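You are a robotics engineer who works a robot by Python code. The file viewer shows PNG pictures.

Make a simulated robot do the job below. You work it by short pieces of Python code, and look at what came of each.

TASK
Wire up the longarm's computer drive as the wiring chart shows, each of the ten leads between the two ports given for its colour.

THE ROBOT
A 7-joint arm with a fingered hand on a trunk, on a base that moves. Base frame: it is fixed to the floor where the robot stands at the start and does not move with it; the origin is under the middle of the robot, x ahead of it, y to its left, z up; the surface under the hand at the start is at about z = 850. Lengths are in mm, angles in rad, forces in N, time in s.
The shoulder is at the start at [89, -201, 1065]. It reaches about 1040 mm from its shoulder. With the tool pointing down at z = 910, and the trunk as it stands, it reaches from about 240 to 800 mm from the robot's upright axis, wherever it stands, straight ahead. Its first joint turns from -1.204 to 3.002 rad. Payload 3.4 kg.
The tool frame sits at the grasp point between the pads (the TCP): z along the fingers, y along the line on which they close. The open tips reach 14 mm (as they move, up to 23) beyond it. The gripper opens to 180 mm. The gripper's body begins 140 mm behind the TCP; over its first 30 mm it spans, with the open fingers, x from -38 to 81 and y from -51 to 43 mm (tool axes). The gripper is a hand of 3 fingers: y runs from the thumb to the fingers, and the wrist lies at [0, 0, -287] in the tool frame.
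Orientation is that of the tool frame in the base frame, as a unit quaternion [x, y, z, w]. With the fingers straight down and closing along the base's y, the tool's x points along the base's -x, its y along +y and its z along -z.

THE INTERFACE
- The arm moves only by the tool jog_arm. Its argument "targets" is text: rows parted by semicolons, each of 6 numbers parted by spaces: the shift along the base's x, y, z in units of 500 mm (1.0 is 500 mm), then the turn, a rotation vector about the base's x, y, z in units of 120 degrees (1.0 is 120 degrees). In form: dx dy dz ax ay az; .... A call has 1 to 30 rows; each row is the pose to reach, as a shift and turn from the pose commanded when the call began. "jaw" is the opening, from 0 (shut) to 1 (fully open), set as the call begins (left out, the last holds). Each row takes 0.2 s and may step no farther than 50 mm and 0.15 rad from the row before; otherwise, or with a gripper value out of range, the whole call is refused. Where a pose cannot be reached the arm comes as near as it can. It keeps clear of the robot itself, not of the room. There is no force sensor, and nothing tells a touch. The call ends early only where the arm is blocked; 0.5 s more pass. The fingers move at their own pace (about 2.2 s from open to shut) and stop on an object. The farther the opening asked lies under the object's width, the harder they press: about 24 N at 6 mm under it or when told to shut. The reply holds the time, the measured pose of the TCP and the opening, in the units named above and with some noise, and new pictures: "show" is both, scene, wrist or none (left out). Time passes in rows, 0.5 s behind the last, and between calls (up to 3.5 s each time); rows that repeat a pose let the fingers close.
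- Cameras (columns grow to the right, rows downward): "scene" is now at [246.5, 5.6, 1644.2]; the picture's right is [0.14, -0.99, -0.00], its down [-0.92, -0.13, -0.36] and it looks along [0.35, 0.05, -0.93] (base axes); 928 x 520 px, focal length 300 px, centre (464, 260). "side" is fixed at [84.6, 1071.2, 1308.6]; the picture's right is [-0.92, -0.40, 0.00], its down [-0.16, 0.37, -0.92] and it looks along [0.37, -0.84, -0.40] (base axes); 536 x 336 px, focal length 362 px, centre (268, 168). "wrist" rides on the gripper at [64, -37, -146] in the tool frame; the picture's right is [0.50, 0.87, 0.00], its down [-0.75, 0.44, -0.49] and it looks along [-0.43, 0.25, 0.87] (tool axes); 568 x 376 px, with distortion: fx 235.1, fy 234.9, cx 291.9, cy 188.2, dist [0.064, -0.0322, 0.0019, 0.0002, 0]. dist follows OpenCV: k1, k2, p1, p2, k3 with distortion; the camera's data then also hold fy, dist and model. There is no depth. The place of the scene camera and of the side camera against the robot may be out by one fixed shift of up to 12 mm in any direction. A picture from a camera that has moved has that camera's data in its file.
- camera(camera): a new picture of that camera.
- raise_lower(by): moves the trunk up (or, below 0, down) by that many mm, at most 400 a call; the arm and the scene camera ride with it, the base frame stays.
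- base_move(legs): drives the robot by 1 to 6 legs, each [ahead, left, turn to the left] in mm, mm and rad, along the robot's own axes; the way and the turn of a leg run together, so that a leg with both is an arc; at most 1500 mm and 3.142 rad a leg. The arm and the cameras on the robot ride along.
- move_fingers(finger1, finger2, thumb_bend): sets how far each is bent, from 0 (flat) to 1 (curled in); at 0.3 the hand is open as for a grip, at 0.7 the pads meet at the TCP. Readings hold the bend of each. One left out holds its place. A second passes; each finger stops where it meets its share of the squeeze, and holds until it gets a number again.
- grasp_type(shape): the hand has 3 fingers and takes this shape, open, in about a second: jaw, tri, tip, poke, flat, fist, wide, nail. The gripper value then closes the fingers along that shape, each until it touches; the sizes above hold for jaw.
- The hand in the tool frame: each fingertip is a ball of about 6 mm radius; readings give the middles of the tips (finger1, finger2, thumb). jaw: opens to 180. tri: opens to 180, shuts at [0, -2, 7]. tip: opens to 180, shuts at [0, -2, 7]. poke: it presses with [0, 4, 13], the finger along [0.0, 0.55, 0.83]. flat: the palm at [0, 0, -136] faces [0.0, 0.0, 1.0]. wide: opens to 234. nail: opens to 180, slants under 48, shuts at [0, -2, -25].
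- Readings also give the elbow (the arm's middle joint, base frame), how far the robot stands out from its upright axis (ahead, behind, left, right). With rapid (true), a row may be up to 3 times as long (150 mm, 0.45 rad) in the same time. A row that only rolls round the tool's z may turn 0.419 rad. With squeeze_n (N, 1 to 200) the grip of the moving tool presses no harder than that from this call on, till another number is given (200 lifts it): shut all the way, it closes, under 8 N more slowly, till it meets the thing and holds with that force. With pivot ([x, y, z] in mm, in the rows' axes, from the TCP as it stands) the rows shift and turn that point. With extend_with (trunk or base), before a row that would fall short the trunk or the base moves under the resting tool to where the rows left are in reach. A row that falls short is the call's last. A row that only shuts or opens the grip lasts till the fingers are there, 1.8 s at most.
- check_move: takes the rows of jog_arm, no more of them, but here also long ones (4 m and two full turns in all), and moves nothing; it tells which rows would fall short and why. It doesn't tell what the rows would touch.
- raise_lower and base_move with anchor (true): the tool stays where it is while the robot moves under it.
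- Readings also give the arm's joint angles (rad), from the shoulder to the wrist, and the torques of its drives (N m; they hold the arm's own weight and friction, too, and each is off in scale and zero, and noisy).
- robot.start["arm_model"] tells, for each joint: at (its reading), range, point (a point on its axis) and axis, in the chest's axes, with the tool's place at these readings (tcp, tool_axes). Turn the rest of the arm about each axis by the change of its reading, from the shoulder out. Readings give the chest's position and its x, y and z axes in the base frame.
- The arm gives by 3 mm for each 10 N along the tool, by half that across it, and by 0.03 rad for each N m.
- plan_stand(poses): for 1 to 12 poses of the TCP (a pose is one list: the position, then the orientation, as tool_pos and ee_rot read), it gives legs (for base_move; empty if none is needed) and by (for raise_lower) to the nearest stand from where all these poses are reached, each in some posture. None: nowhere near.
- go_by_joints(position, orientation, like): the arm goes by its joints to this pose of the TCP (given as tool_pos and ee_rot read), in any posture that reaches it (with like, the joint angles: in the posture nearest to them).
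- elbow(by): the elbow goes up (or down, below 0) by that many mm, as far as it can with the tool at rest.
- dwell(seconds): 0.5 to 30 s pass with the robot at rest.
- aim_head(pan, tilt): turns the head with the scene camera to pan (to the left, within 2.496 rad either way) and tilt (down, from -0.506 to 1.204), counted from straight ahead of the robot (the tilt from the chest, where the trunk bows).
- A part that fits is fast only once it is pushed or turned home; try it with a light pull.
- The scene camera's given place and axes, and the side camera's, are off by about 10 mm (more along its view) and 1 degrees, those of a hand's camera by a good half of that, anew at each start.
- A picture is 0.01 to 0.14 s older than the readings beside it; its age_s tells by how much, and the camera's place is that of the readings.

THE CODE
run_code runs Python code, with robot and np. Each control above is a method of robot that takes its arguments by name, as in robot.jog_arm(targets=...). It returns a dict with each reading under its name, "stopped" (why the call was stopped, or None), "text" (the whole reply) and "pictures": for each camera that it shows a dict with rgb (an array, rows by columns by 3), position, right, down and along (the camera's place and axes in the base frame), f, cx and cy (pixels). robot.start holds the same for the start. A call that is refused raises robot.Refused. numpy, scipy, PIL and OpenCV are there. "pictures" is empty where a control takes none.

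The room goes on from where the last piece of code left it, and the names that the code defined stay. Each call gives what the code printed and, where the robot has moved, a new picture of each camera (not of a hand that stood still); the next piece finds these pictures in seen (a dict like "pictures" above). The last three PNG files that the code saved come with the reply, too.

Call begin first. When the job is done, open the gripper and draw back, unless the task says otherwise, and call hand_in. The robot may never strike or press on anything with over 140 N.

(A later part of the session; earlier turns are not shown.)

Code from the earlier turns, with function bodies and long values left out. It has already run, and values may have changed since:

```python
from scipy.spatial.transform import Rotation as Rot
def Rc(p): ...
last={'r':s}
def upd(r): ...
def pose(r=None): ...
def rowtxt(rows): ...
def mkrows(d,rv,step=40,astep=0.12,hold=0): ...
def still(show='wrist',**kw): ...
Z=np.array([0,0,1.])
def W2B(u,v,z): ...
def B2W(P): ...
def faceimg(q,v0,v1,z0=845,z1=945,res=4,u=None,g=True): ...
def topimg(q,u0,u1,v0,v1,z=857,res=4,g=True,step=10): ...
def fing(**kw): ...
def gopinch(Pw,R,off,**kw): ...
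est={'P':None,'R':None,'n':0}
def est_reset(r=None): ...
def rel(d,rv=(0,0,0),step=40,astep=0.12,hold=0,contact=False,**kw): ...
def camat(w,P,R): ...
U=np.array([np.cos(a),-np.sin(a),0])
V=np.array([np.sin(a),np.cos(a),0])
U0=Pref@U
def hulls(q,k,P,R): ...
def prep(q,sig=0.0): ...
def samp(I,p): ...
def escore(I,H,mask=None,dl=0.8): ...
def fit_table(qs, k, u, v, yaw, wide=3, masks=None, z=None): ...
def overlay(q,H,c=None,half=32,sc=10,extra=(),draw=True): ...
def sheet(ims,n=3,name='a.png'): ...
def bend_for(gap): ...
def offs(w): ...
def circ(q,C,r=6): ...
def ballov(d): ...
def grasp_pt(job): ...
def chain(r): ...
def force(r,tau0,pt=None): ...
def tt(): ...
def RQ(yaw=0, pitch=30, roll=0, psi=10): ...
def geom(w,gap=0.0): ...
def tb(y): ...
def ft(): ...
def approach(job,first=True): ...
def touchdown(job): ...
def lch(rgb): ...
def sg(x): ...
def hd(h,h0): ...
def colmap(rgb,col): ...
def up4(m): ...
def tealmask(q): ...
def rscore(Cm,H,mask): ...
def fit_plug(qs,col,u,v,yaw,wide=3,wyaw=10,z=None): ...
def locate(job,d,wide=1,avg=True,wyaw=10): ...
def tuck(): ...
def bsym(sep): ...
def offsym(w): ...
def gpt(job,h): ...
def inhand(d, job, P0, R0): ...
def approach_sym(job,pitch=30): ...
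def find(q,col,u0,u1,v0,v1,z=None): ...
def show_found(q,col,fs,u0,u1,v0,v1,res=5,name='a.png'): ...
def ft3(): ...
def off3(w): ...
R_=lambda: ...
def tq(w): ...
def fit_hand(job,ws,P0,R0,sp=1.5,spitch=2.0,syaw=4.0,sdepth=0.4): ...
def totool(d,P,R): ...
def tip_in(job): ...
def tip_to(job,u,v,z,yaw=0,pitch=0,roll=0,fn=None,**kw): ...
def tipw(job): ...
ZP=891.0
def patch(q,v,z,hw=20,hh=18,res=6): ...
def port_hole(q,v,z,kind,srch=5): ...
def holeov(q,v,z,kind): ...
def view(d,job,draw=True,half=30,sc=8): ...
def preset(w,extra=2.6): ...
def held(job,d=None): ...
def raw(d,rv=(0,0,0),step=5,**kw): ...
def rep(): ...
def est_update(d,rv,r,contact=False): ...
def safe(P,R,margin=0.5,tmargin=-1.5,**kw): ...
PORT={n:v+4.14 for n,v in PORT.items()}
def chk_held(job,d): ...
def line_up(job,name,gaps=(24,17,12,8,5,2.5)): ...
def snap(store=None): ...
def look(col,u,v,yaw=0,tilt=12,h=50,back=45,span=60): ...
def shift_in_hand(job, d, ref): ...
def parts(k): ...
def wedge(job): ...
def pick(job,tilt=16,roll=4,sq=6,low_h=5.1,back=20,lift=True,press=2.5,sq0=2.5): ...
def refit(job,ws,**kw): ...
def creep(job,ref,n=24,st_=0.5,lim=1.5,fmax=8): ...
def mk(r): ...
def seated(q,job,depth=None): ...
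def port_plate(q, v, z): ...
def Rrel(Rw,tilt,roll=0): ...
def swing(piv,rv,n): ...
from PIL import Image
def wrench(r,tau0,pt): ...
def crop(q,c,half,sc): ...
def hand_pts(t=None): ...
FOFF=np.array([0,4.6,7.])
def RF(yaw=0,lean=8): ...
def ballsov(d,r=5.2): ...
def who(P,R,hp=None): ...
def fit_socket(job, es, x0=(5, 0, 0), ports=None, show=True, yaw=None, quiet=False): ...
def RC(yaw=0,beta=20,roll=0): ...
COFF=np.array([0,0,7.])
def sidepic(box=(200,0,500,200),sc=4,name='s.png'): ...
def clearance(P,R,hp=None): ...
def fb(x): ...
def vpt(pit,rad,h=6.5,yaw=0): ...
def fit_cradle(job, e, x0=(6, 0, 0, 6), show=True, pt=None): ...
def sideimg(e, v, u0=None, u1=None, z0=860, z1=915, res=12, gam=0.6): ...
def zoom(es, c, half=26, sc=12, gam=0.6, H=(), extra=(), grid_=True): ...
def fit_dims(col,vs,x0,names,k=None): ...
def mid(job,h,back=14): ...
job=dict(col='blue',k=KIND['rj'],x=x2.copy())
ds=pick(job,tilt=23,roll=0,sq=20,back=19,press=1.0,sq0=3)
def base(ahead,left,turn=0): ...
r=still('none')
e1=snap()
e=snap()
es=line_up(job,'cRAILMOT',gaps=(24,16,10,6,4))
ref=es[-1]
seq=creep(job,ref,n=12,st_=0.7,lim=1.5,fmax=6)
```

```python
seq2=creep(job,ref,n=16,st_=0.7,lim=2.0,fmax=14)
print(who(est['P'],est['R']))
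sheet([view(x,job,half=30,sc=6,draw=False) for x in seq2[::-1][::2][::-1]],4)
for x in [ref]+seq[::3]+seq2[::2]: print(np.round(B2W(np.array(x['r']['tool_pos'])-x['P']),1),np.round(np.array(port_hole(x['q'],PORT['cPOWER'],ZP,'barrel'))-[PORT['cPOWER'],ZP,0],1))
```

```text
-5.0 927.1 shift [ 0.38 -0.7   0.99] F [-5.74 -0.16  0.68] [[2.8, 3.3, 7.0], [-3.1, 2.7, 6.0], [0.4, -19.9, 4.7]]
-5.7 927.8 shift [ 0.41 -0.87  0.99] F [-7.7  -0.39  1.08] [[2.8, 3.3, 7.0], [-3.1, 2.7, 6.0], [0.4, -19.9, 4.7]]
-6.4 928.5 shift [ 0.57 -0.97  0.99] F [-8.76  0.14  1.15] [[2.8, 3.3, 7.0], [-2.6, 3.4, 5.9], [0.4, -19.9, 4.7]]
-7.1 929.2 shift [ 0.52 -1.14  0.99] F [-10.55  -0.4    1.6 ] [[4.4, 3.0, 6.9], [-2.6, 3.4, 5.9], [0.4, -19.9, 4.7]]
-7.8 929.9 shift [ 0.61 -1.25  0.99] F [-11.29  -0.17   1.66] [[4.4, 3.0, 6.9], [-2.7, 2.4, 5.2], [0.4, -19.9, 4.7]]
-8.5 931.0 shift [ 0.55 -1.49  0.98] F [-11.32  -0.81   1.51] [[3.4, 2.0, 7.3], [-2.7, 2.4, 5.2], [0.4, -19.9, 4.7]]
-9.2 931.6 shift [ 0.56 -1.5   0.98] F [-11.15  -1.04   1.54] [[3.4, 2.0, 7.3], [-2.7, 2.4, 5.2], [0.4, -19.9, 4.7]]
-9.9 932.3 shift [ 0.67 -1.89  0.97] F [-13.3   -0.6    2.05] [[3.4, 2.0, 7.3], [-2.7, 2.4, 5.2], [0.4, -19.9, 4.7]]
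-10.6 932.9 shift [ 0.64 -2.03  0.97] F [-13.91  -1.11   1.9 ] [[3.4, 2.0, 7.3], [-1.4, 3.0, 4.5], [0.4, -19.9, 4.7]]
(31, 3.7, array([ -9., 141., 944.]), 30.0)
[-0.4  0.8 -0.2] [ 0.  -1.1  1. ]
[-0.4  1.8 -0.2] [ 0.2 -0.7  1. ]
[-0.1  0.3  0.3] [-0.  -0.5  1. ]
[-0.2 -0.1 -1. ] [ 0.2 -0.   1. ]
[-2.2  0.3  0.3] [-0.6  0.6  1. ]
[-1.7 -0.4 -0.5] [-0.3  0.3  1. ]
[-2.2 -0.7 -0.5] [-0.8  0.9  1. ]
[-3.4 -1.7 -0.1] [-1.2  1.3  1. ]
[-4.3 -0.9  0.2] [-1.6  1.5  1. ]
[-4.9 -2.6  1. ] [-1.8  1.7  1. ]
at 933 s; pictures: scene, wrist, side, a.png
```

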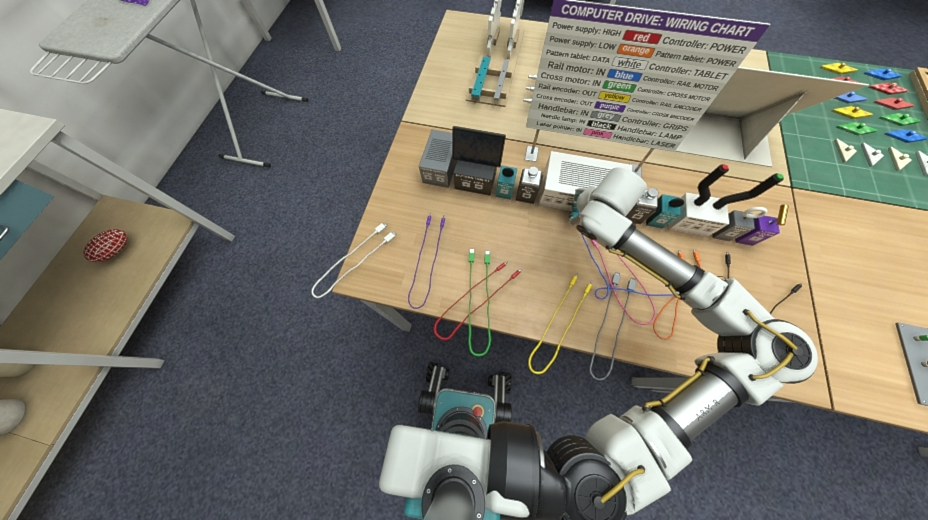

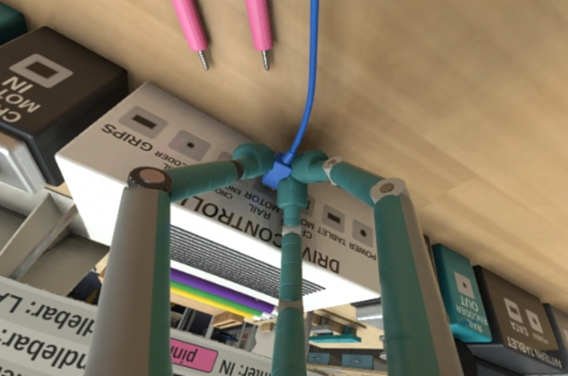

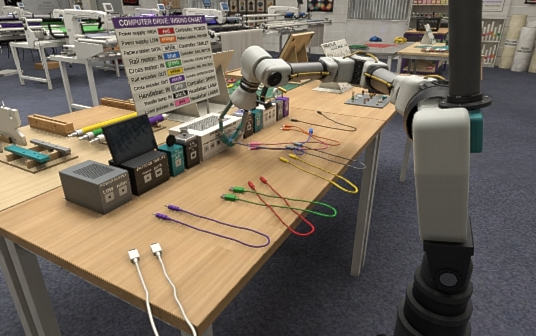

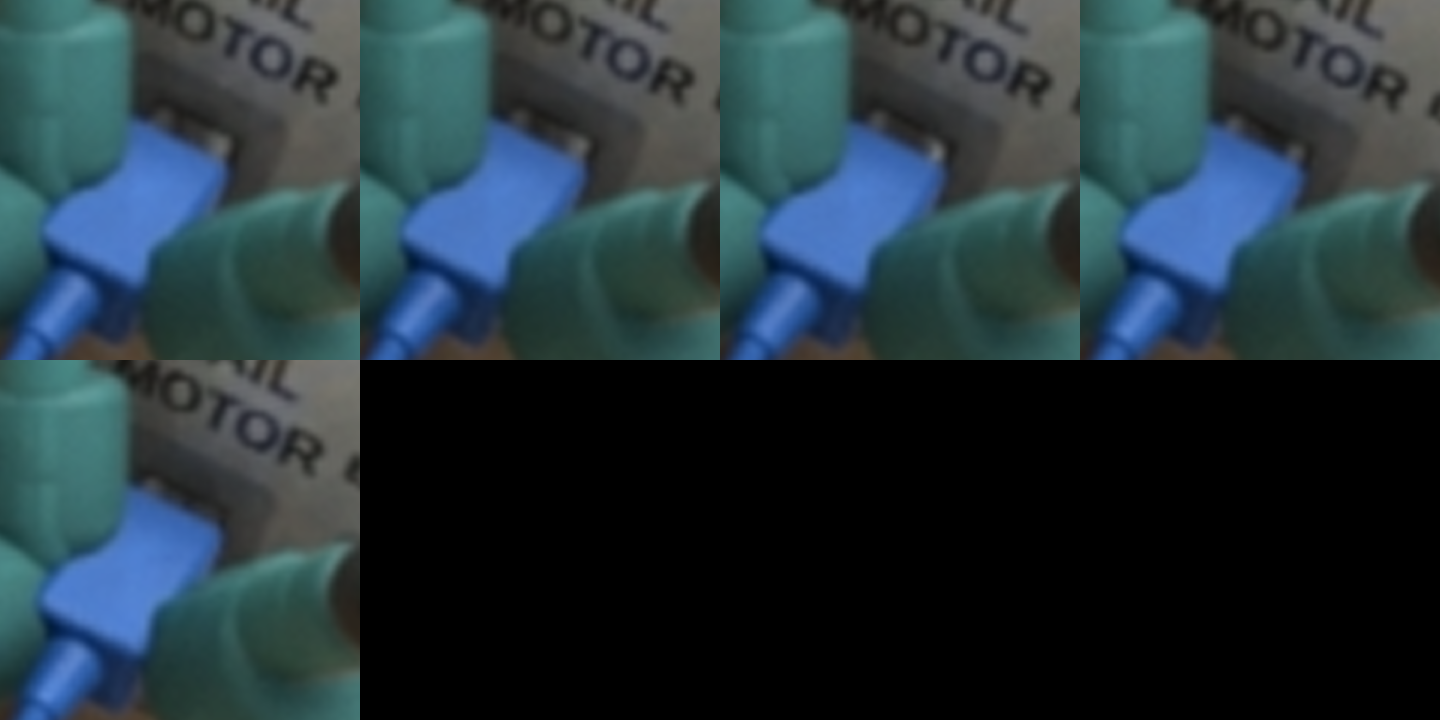

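```python
still('none',jaw=0,squeeze_n=200)
rel(V*1.5-Z*0.5,contact=True);e=snap();print(shift_in_hand(job,e,ref),force(e['r'],np.array(ref['r']['joint torques'])),ft3())
seq3=[e];tau0=np.array(ref['r']['joint torques'])
for i in range(8):
    r=upd(robot.jog_arm(targets=rowtxt(mkrows(U*0.8+V*0.15,np.zeros(3),5,.1,0))));est['P']=est['P']+U*0.8+V*0.15
    e=snap();seq3.append(e);f=force(e['r'],tau0);sh=shift_in_hand(job,e,ref)
    print(round(U0-tipw(job)[0],1),sh,f,np.round(B2W(np.array(e['r']['tool_pos'])-e['P']),1),ft3())
    if abs(f[0])>21 or abs(sh[1])>4: break
sheet([view(x,job,half=30,sc=6,draw=False) for x in seq3],4)
```

```text
[ 0.95 -1.72  0.98] [-14.47  -2.51   3.26] [[3.1, 2.2, 6.8], [-1.4, 3.0, 4.5], [0.4, -19.9, 4.7]]
-11.4 [ 0.84 -1.99  0.98] [-16.57  -3.41   3.57] [-5.1 -2.7  1.7] [[3.1, 2.2, 6.8], [-2.1, 2.4, 4.7], [0.4, -19.9, 4.7]]
-12.2 [ 0.87 -1.99  0.98] [-16.67  -3.63   3.53] [-5.9 -2.8  1.7] [[3.1, 2.2, 6.8], [-2.1, 2.4, 4.7], [0.4, -19.9, 4.7]]
-13.0 [ 0.99 -2.59  0.97] [-18.31  -4.28   3.78] [-6.6 -2.   1.1] [[3.1, 2.2, 6.8], [-2.1, 2.4, 4.7], [0.4, -19.9, 4.7]]
-13.8 [ 1.34 -2.92  0.97] [-19.18  -3.61   3.75] [-5.6 -2.4  0.6] [[5.6, 1.7, 7.3], [-2.1, 2.4, 4.7], [0.4, -19.9, 4.7]]
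-14.6 [ 1.35 -3.19  0.97] [-19.37  -4.52   4.2 ] [-6.7 -2.7  1.8] [[5.6, 1.7, 7.3], [-0.9, 1.6, 5.2], [0.4, -19.9, 4.7]]
-15.4 [ 1.77 -3.39  0.97] [-19.86  -3.91   4.14] [-7.1 -3.   1.8] [[5.6, 1.7, 7.3], [-0.9, 1.6, 5.2], [0.4, -19.9, 4.7]]
-16.2 [ 1.68 -3.66  0.96] [-19.73  -4.48   4.08] [-6.9 -2.8  0.8] [[5.6, 1.7, 7.3], [-0.9, 1.6, 5.2], [0.9, -21.1, 6.0]]
-17.0 [ 2.08 -4.38  0.96] [-20.71  -4.07   4.18] [-7.4 -3.5  0.8] [[5.6, 1.7, 7.3], [-0.3, 1.8, 5.4], [0.9, -21.1, 6.0]]
at 940 s; pictures: scene, wrist, side, a.png
```

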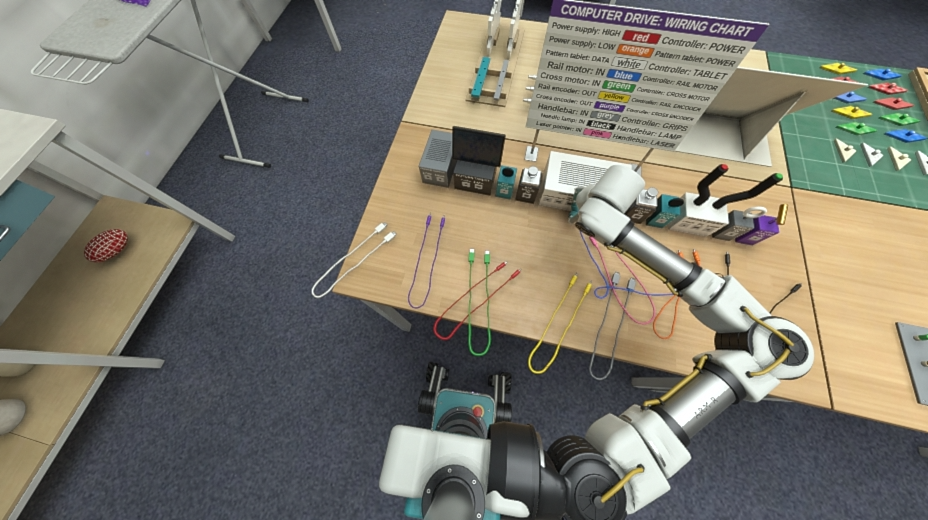

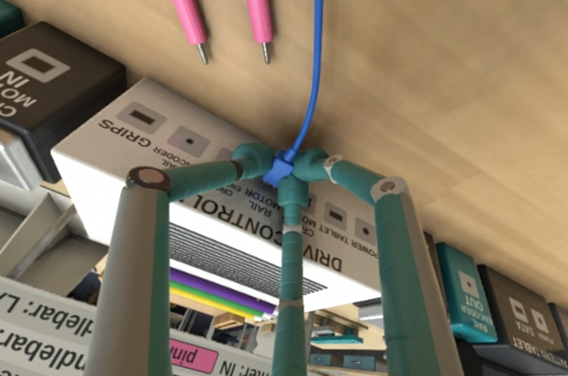

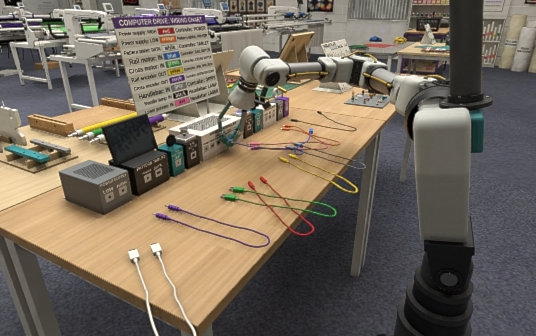

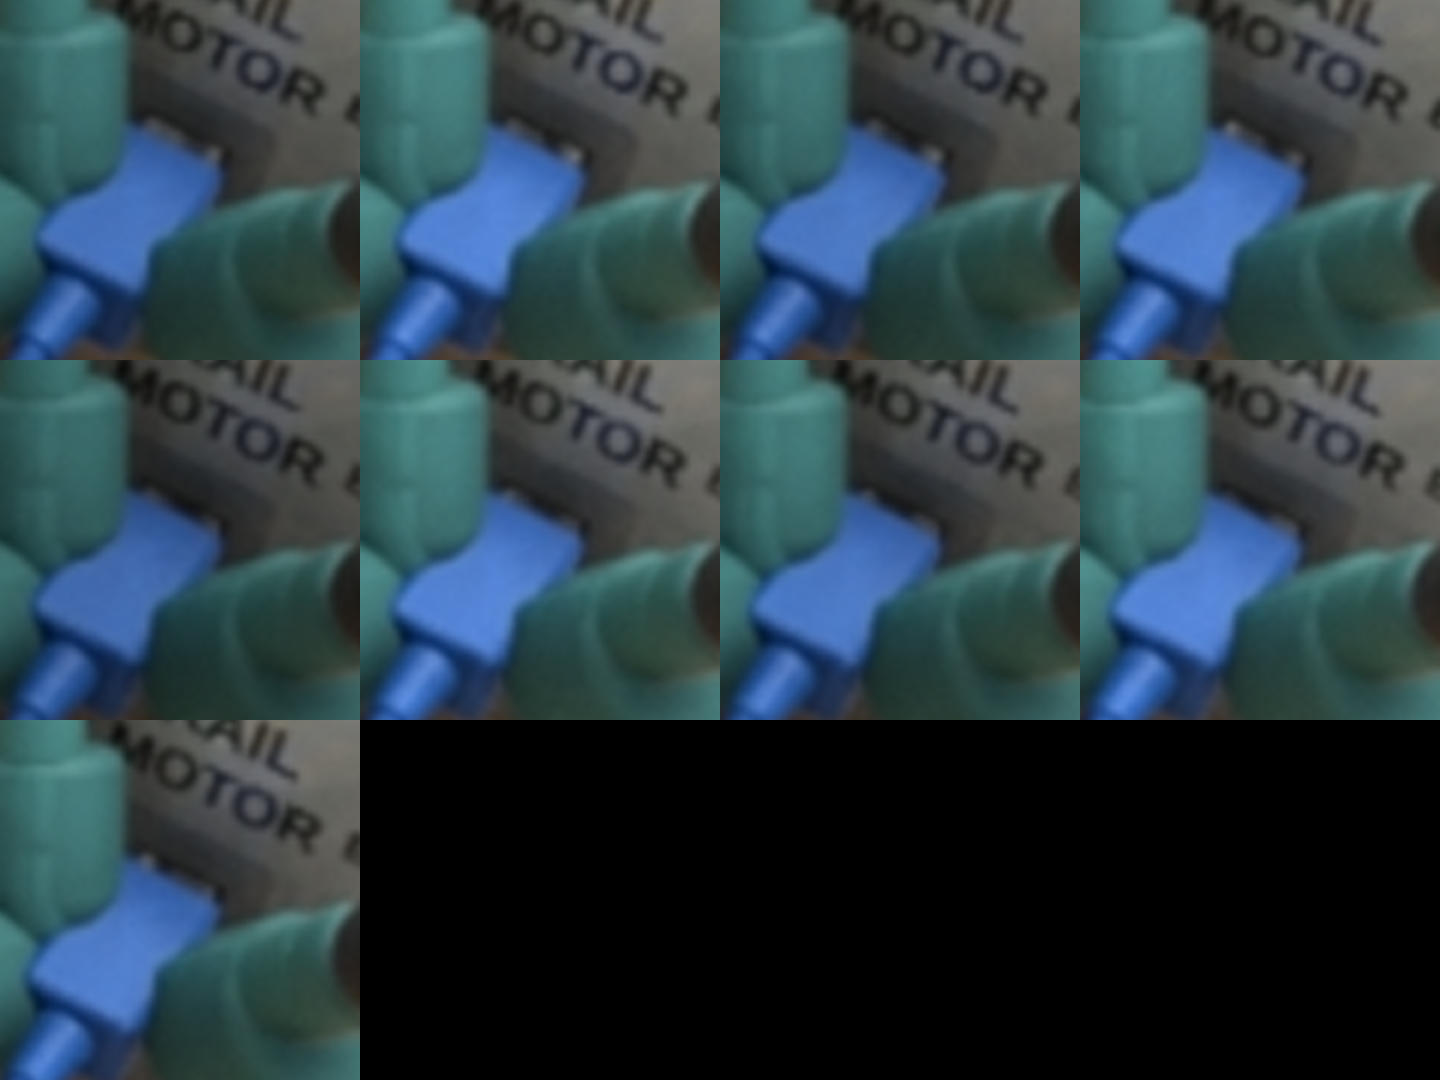

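```python
def rawrel(d,rv=(0,0,0),step=5,**kw):
    r=upd(robot.jog_arm(targets=rowtxt(mkrows(np.array(d,float),np.array(rv,float),step,.1,0)),**kw));est['P']=est['P']+np.array(d,float);est['R']=Rot.from_rotvec(rv)*est['R']
    if r.get('stopped'): print('STOPPED',r['stopped'])
    return r
for i in range(3):
    rawrel(-U*3-V*0.8+Z*0.15);e=snap();print(shift_in_hand(job,e,ref),force(e['r'],tau0),np.round(B2W(np.array(e['r']['tool_pos'])-e['P']),1),ft3())
fing(finger1=0.68,finger2=0.68,thumb_bend=0.6);e1=snap();print(ft3(),who(est['P'],est['R']))
rel(-U*12+Z*22,step=8,contact=True)
pv,pz=job['port']
gopinch(W2B(U0-50,pv,925),RF(0,8),FOFF)
gopinch(W2B(U0-48,pv+22,905),RF(0,8),FOFF);e2=snap()
gopinch(W2B(U0-48,pv-12,915),RF(0,8),FOFF);e3=snap()
for e in(e1,e2,e3): fit_socket(job,[e],x0=(8,0,0),show=False)
x,PR=fit_socket(job,[e1,e2,e3],x0=(8,0,0),show=False)
sheet([overlay(e['q'],hulls(e['q'],job['k'],*PR),half=36,sc=6,draw=dr) for dr in(True,False) for e in(e1,e2,e3)],3)
```

```text
[ 1.91 -4.01  0.96] [-14.3   -4.     3.44] [-4.9 -2.7  0.6] [[5.6, 1.7, 7.3], [-1.3, 2.7, 5.0], [0.9, -21.1, 6.0]]
[ 1.68 -3.47  0.97] [-8.19 -3.19  2.95] [-1.6 -1.1  1.1] [[5.6, 1.7, 7.3], [-1.3, 2.7, 5.0], [0.3, -20.3, 6.5]]
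[ 1.51 -2.79  0.97] [ 0.05 -1.81  2.25] [-0.2 -1.2  1.1] [[5.6, 1.7, 7.3], [-1.3, 2.7, 5.0], [0.3, -20.3, 6.5]]
[[8.5, 5.2, 6.4], [-9.8, 5.2, 8.9], [-0.1, -25.4, 5.8]] (30, 1.9, array([ -8., 141., 938.]), 28.7)
ports [[112.7, 884.6]] depth 16.4 of 11.6, pitch -3.8, yaw -5.3, score 5.45
ports [[108.1, 890.7]] depth 6.5 of 11.6, pitch 2.8, yaw -1.0, score 5.62
ports [[115.3, 889.4]] depth 5.5 of 11.6, pitch -2.5, yaw 1.9, score 2.73
ports [[112.7, 884.6], [108.1, 890.7], [115.3, 889.4]] depth 4.9 of 11.6, pitch -7.3, yaw -3.2, score 3.97
at 952 s; pictures: scene, wrist, side, a.png
```

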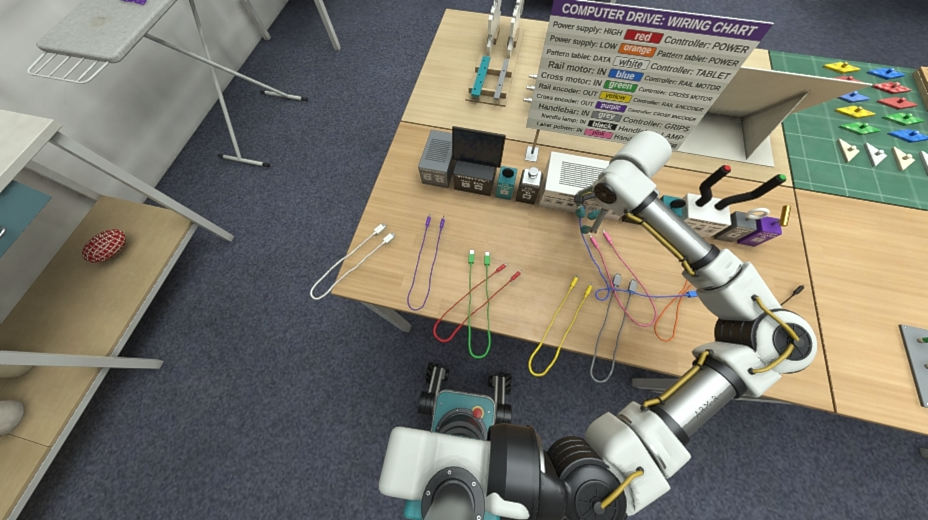

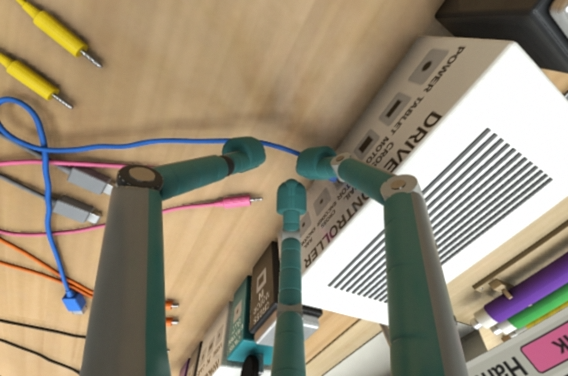

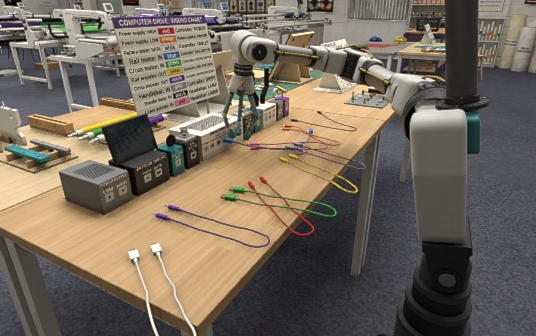

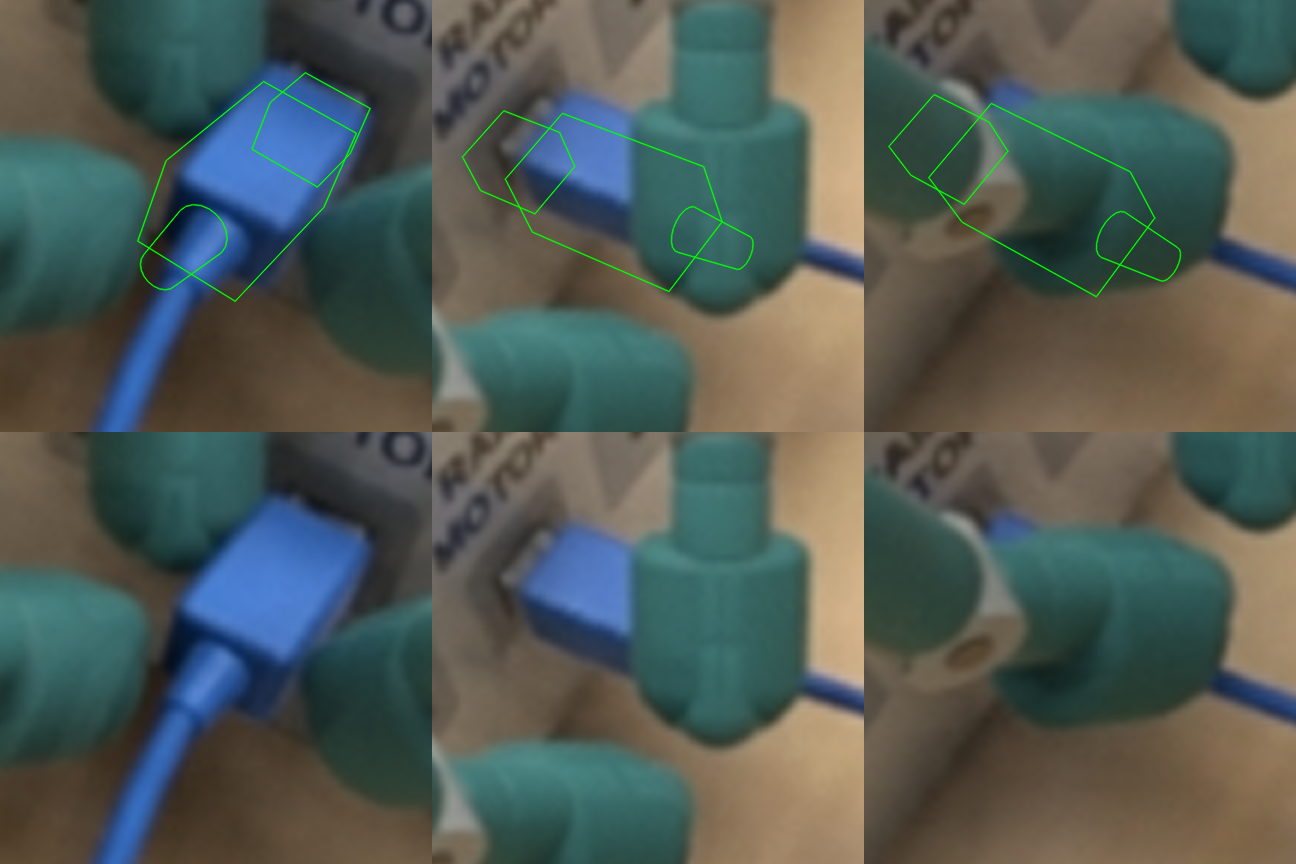

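```python
gopinch(W2B(U0-80,pv,930),RQ(0,3,0,90),COFF)
gopinch(W2B(U0-80,pv-20,925),RQ(0,3,0,175),COFF)
gopinch(W2B(U0-78,pv-30,900),RQ(0,2,0,175),COFF);es=[snap() for i in range(3)];e=es[0]
print(B2W(e['q']['position'])-[U0,pv,pz],who(est['P'],est['R']),last['r']['joint angles'])
q=dict(e['q']);q['rgb']=np.mean([x['q']['rgb'] for x in es],0).astype(np.uint8)
Image.fromarray(topimg(q,U0-50,U0+15,pv-40,pv+40,z=pz+6.3,res=14)).save('a.png')
```

```text
[-18.4   11.92 172.28] (70, 14.7, array([ -18.,  128., 1069.]), 40.1) [1.979, 0.927, -1.583, 1.782, 1.696, -1.682, 2.442]
at 958 s; pictures: scene, wrist, side, a.png
```

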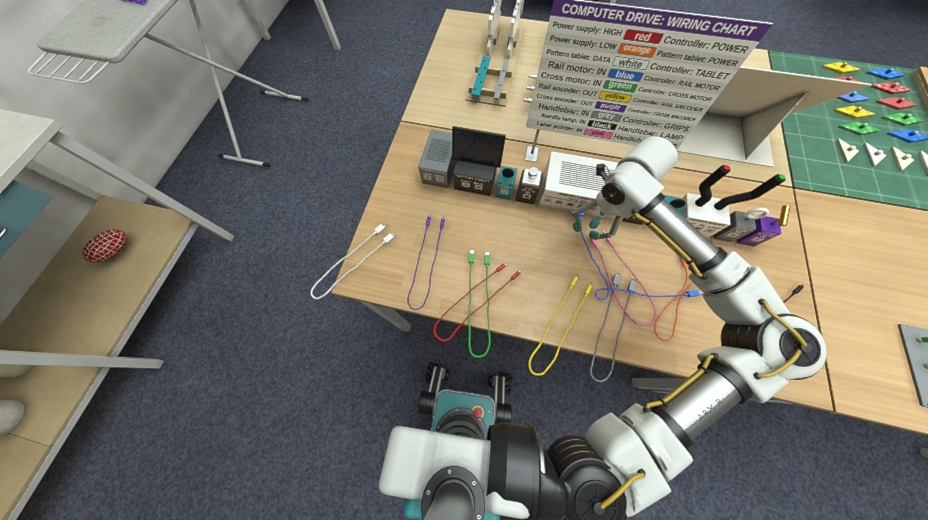

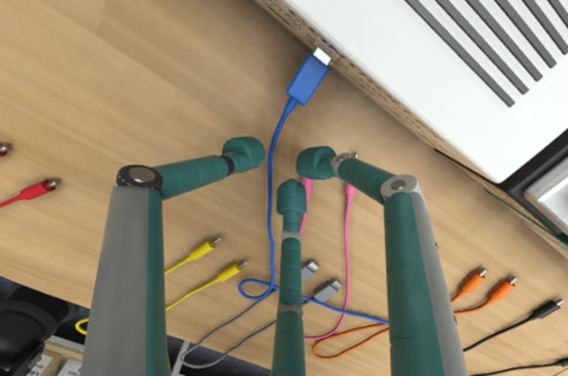

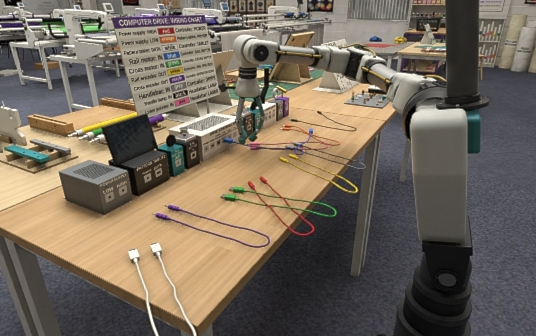

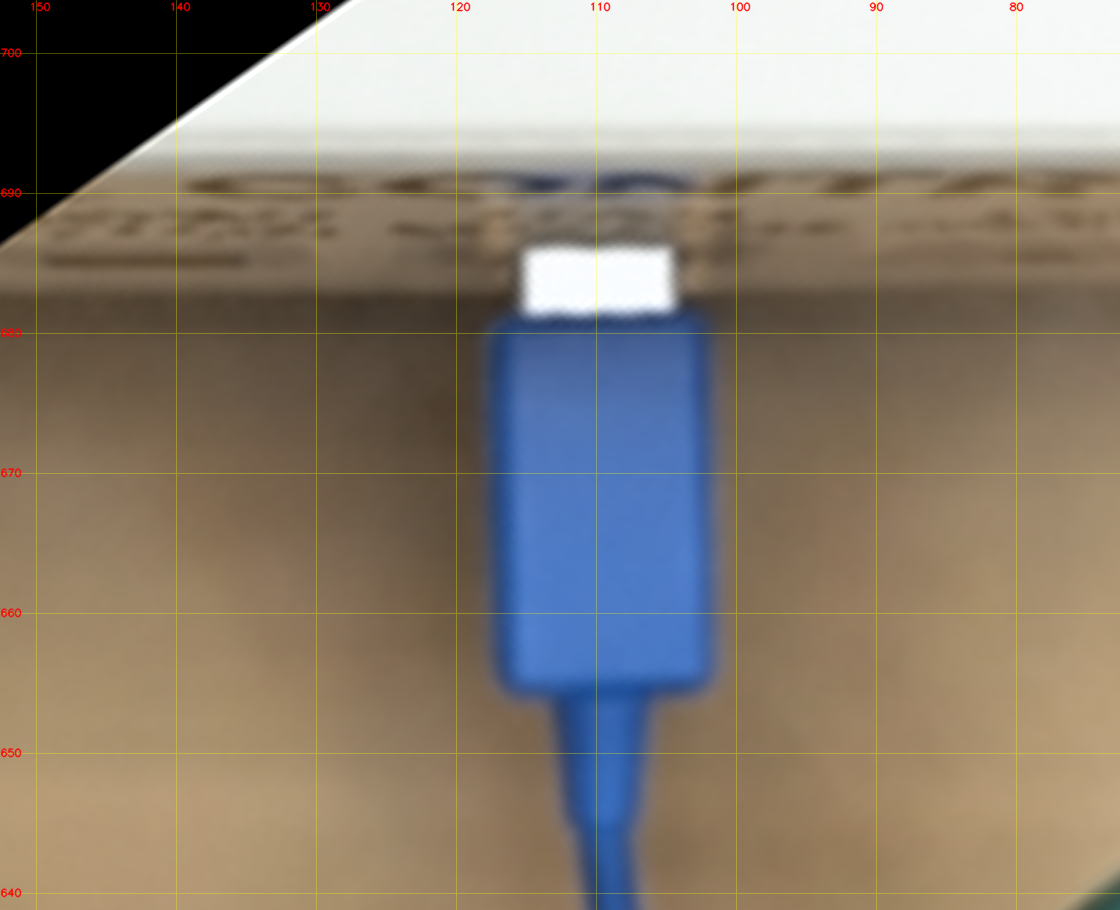

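```python
gopinch(W2B(U0-80,pv,925),RQ(0,5,0,90),COFF)
fing(finger1=0.672,finger2=0.672,thumb_bend=0.45);print(ft3())
def fmid():
    t=np.array(ft3());return np.array([0,(t[0,1]+t[1,1])/2,7.])
gopinch(W2B(U0-50,pv-2,906),RF(0,7),fmid());e1=snap()
x1,PR1,s1=fit_plug([e1['q']],'blue',667.5,pv-2,0,z=890.5);print(x1,s1)
gopinch(W2B(U0-50,x1[1],890.5),RF(0,7),fmid(),step=6);e2=snap()
x2,PR2,s2=fit_plug([e2['q']],'blue',*x1,z=890.5);print(x2,s2,who(est['P'],est['R']))
sheet([overlay(e['q'],hulls(e['q'],job['k'],*pr),half=45,sc=7,extra=ballsov(e)) for e,pr in((e1,PR1),(e2,PR2))],2)
```

```text
[[10.7, 5.9, 7.3], [-12.2, 6.7, 7.7], [-0.5, -62.1, 7.7]]
[670.09 109.32   0.3 ] 0.4874611525582184
[669.28 108.84   0.42] 0.595334815836201 (33, 31.1, array([-37.,  63., 947.]), 23.2)
at 964 s; pictures: scene, wrist, side, a.png
```

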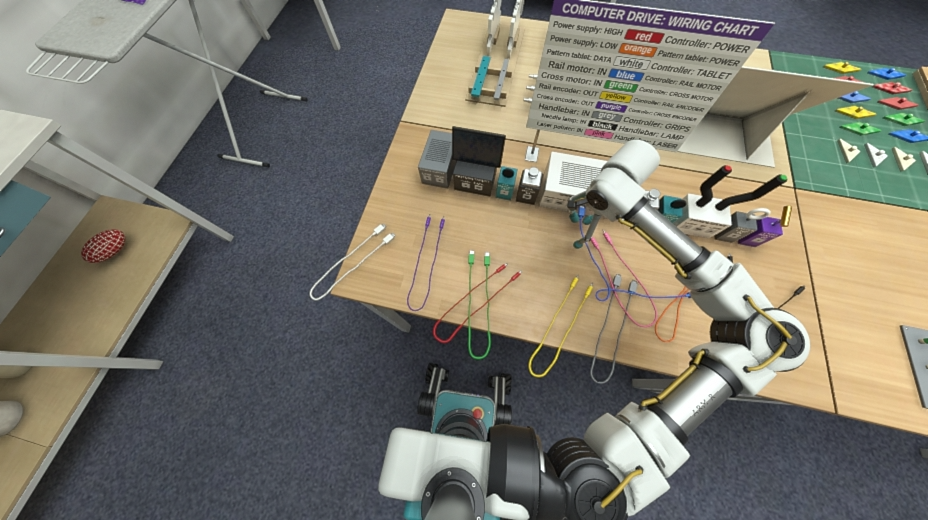

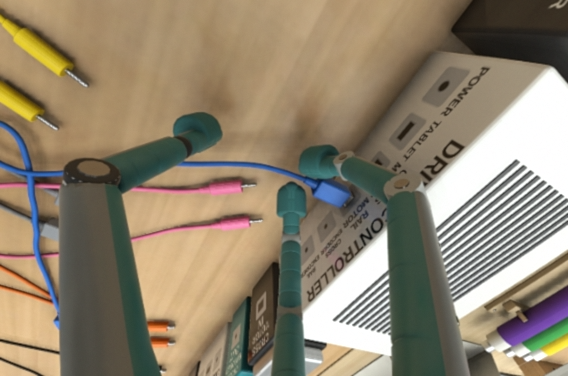

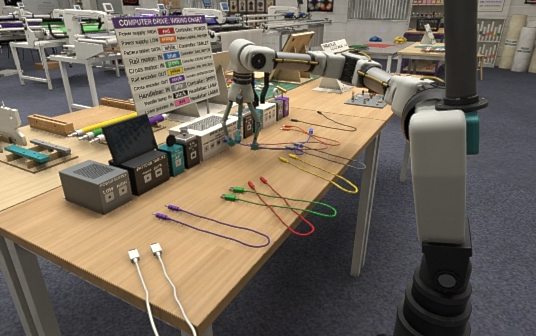

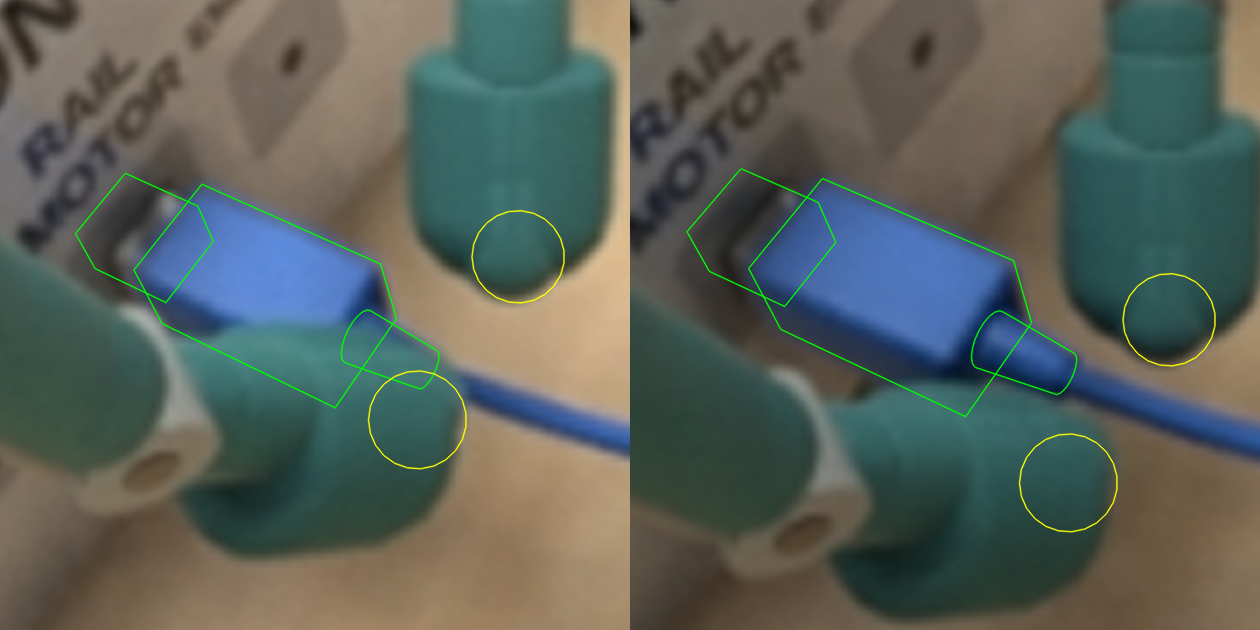

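```python
fing(finger1=0.689,finger2=0.689);print(ft3())
gopinch(W2B(648.5,109,890.5),RF(0,7),fmid(),step=4);ref=snap();tau0=np.array(ref['r']['joint torques']);seq=[ref]
def plugrel(job,e,x0,nb,z=890.5):
    # the plug's place, corrected by a neighbouring port seen in the same picture
    q=camat(e['w'],*pose(e['r']))
    x,PR,s=fit_plug([q],job['col'],*x0,z=z,wide=2,wyaw=3);h=port_hole(q,PORT[nb[0]]-3,ZP,nb[1])
    return x,np.array(h)-[PORT[nb[0]],ZP,0],s
x=x2;print(plugrel(job,ref,x,('cPOWER','barrel')))
off0=B2W(np.array(ref['r']['tool_pos'])-ref['P']);cv_=0
for i in range(22):
    rawrel(U*1.0+V*cv_);e=snap();seq.append(e);f=force(e['r'],tau0);x,h,s=plugrel(job,e,x,('cPOWER','barrel'))
    cv_=0.3 if abs(f[0])>3 else 0
    print(i,'F',np.round(f,1),'give',np.round(B2W(np.array(e['r']['tool_pos'])-e['P']),1),'plug',np.round(x,1),np.round(h,1),ft3()[:2])
    if abs(f[0])>32 or abs(f[1])>8 or abs(f[2])>12: break
sheet([overlay(e['q'],[],c=(315,185),half=36,sc=4,draw=False) for e in seq[::-1][::2][::-1]],4)
```

```text
[[9.0, 5.4, 7.2], [-10.1, 6.2, 6.6], [-0.5, -62.1, 7.7]]
(array([670.16, 109.56,   1.5 ]), array([-2.51, -1.04,  0.99]), np.float64(0.545982474266596))
0 F [-1.2  0.3  0.3] give [-0.4 -0.4 -0.6] plug [669.1 108.    1.6] [-3.7 -2.1  1. ] [[8.7, 5.9, 7.0], [-9.9, 5.1, 8.1]]
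1 F [-3.   0.1  0.7] give [-0.   0.4  0.5] plug [670.3 108.5   0.9] [-3.1 -0.8  1. ] [[11.6, 7.5, 6.0], [-8.8, 6.2, 8.2]]
2 F [-3.2  0.3  0.6] give [-1.1  0.3  0.4] plug [670.5 108.3   1.9] [-3.1 -0.8  1. ] [[11.6, 7.5, 6.0], [-10.1, 5.9, 7.7]]
3 F [-4.9  0.1  1.1] give [-1.6 -0.3  0.1] plug [669.  107.3   1.7] [-3.7 -2.7  1. ] [[10.9, 5.5, 6.0], [-9.5, 5.5, 7.9]]
4 F [-4.4 -0.8  0.1] give [-2.  -1.8  1.1] plug [669.8 106.1   6. ] [-3.8 -3.1  1. ] [[7.4, 1.0, 8.9], [-10.3, 3.3, 6.5]]
5 F [-8.8 -1.5  1.4] give [-1.8 -1.  -0.4] plug [671.  108.2   3.4] [-2.6 -1.2  1. ] [[7.0, 3.8, 7.6], [-9.2, 4.7, 6.6]]
6 F [-8.8 -1.6  0.7] give [-2.1 -0.8  0.5] plug [671.  107.7   2.8] [-2.9 -0.5  1. ] [[6.8, 0.7, 5.7], [-10.3, 4.6, 6.9]]
7 F [-1.4 -0.8  0.8] give [ 0.3 -0.7  1.1] plug [674.9 108.2   0.5] [-3.2 -0.6  1. ] [[7.6, 2.2, 5.7], [-12.1, 4.9, 8.4]]
8 F [-9.1 -0.2  1.8] give [-2.7 -0.9  0.9] plug [675.6 109.1  -2.5] [-3.6 -0.   1. ] [[9.7, 6.6, 8.5], [-6.0, 5.7, 4.6]]
9 F [-10.7  -0.3   2.2] give [-4.6  0.   0.1] plug [673.6 110.5  -2.4] [-2.2 -3.   1. ] [[9.7, 6.6, 8.5], [-6.0, 5.7, 4.6]]
10 F [-12.3  -0.6   2.2] give [-3.9 -1.3 -0. ] plug [674.4 109.1  -2.4] [-3.7 -2.   1. ] [[10.4, 5.2, 7.9], [-7.4, 3.6, 4.5]]
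11 F [-13.2  -0.7   0.6] give [-5.9 -0.5  0.9] plug [673.2 109.6  -2.2] [-2.3 -3.9  1. ] [[10.5, 4.9, 8.4], [-6.9, 2.3, 5.0]]
12 F [-13.7  -0.8   0.5] give [-4.9 -0.   0.9] plug [674.8 110.5  -2.9] [-2.2 -1.2  1. ] [[8.9, 3.8, 8.7], [-6.9, 2.3, 5.0]]
13 F [-10.4  -0.1  -0.2] give [-3.   0.1 -0.3] plug [675.7 108.9   1.4] [-2.7 -0.7  1. ] [[5.9, -5.1, 5.9], [-11.3, 2.1, 6.1]]
14 F [-11.5  -1.5  -0.6] give [-4.1 -0.9 -1.4] plug [673.4 110.1   0.5] [-2.3 -3.7  1. ] [[8.1, -4.5, 4.9], [-11.0, 1.1, 5.8]]
15 F [ 0.2 -0.2 -0.2] give [0.8 1.1 0.1] plug [675.2 109.9   0.2] [-2.7 -0.8  1. ] [[6.2, -6.3, 3.6], [-10.4, -10.4, 8.7]]
16 F [-0.8 -0.1  0.5] give [-1.4  0.9 -0.8] plug [673.  110.    0.1] [-2.2 -4.9  1. ] [[6.2, -6.3, 3.6], [-10.8, -10.9, 9.7]]
17 F [-1.5  0.2  0.3] give [-0.3  0.3  0.4] plug [674.5 109.2   0.4] [-2.7 -2.2  1. ] [[6.3, -6.5, 3.9], [-10.8, -10.9, 9.7]]
18 F [-1.7  0.2 -0.9] give [-0.6  0.8  0.3] plug [674.2 109.8   0.3] [-2.4 -2.2  1. ] [[6.2, -7.1, 4.2], [-10.8, -10.9, 9.7]]
19 F [-2.2  0.1  0.1] give [-1.3  0.1  1.5] plug [674.8 108.2  -0. ] [-3.3 -0.7  1. ] [[6.2, -7.1, 4.2], [-10.8, -10.9, 9.7]]
20 F [-3.2  0.6  0.3] give [ 0.1  0.4 -0.6] plug [674.5 109.9   0. ] [-2.7 -1.5  1. ] [[7.3, -9.4, 3.8], [-10.8, -10.9, 9.7]]
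21 F [-3.9  0.5  0.1] give [-0.7  0.2 -0.4] plug [674.6 109.9  -0.1] [-2.7 -1.5  1. ] [[7.3, -9.4, 3.8], [-10.8, -10.9, 9.7]]
at 990 s; pictures: scene, wrist, side, a.png
```

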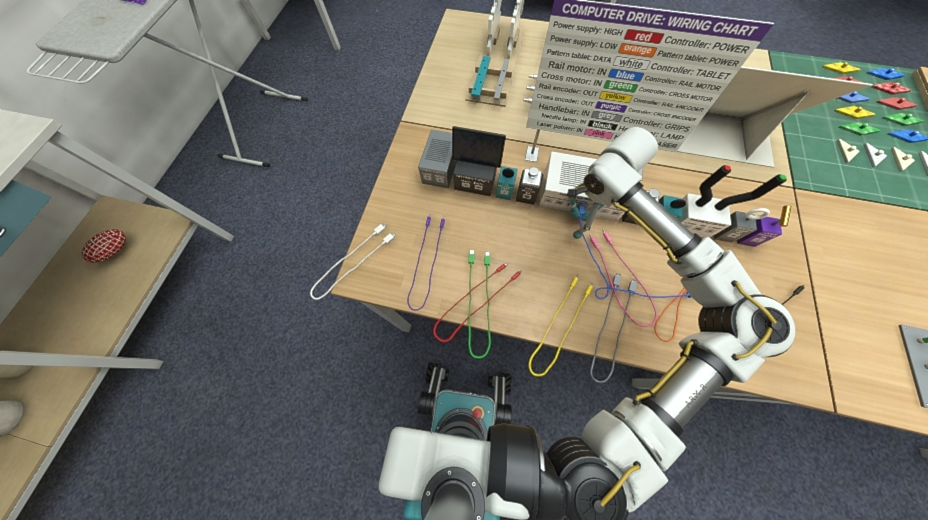

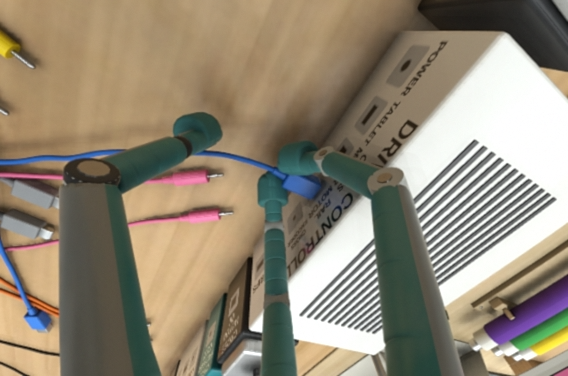

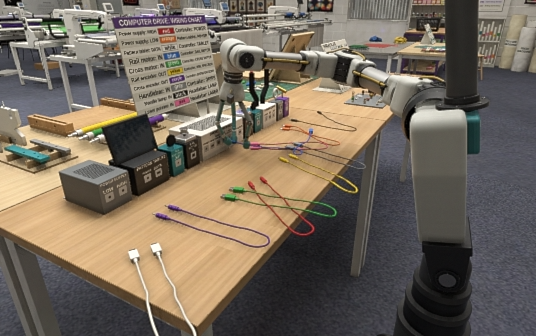

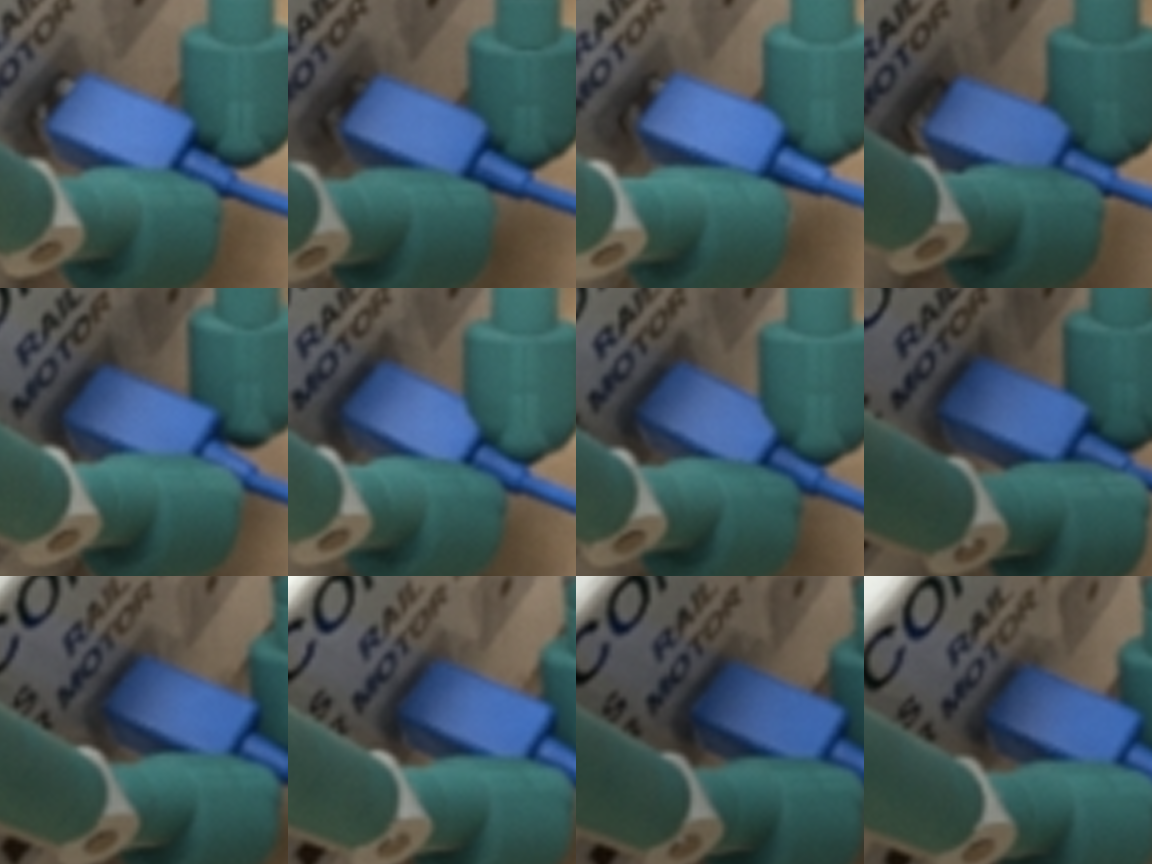

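```python
rawrel(-U*10-V*2);print(ft3());rawrel(-U*14-V*2);print(ft3())
fing(finger1=0.665,finger2=0.665,thumb_bend=0.6);print(ft3())
rel(Z*25-U*10,contact=True)
def topcheck(v,name='a.png',z=ZP+6,n=2,psi=175,res=12,w=30):
    gopinch(W2B(U0-82,v-20,925),RQ(0,3,0,psi),COFF)
    gopinch(W2B(U0-78,v-30,903),RQ(0,2,0,psi),COFF);es=[snap() for i in range(n)]
    q=dict(es[0]['q']);q['rgb']=np.mean([x['q']['rgb'] for x in es],0).astype(np.uint8)
    im=topimg(q,U0-45,U0+10,v-w,v+w,z=z,res=res)
    if name: Image.fromarray(im).save(name)
    return im
topcheck(pv);print(ft3())
```

```text
[[6.5, -5.2, 5.1], [-9.8, -10.4, 8.9], [-0.5, -62.1, 7.7]]
[[7.0, -3.9, 5.8], [-9.8, -10.4, 8.9], [-0.5, -62.1, 7.7]]
[[13.3, 6.9, 6.6], [-12.5, 7.2, 6.9], [-0.1, -29.1, 7.1]]
[[13.3, 6.9, 6.6], [-12.5, 7.2, 6.9], [-0.1, -29.1, 7.1]]
at 999 s; pictures: scene, wrist, side, a.png
```

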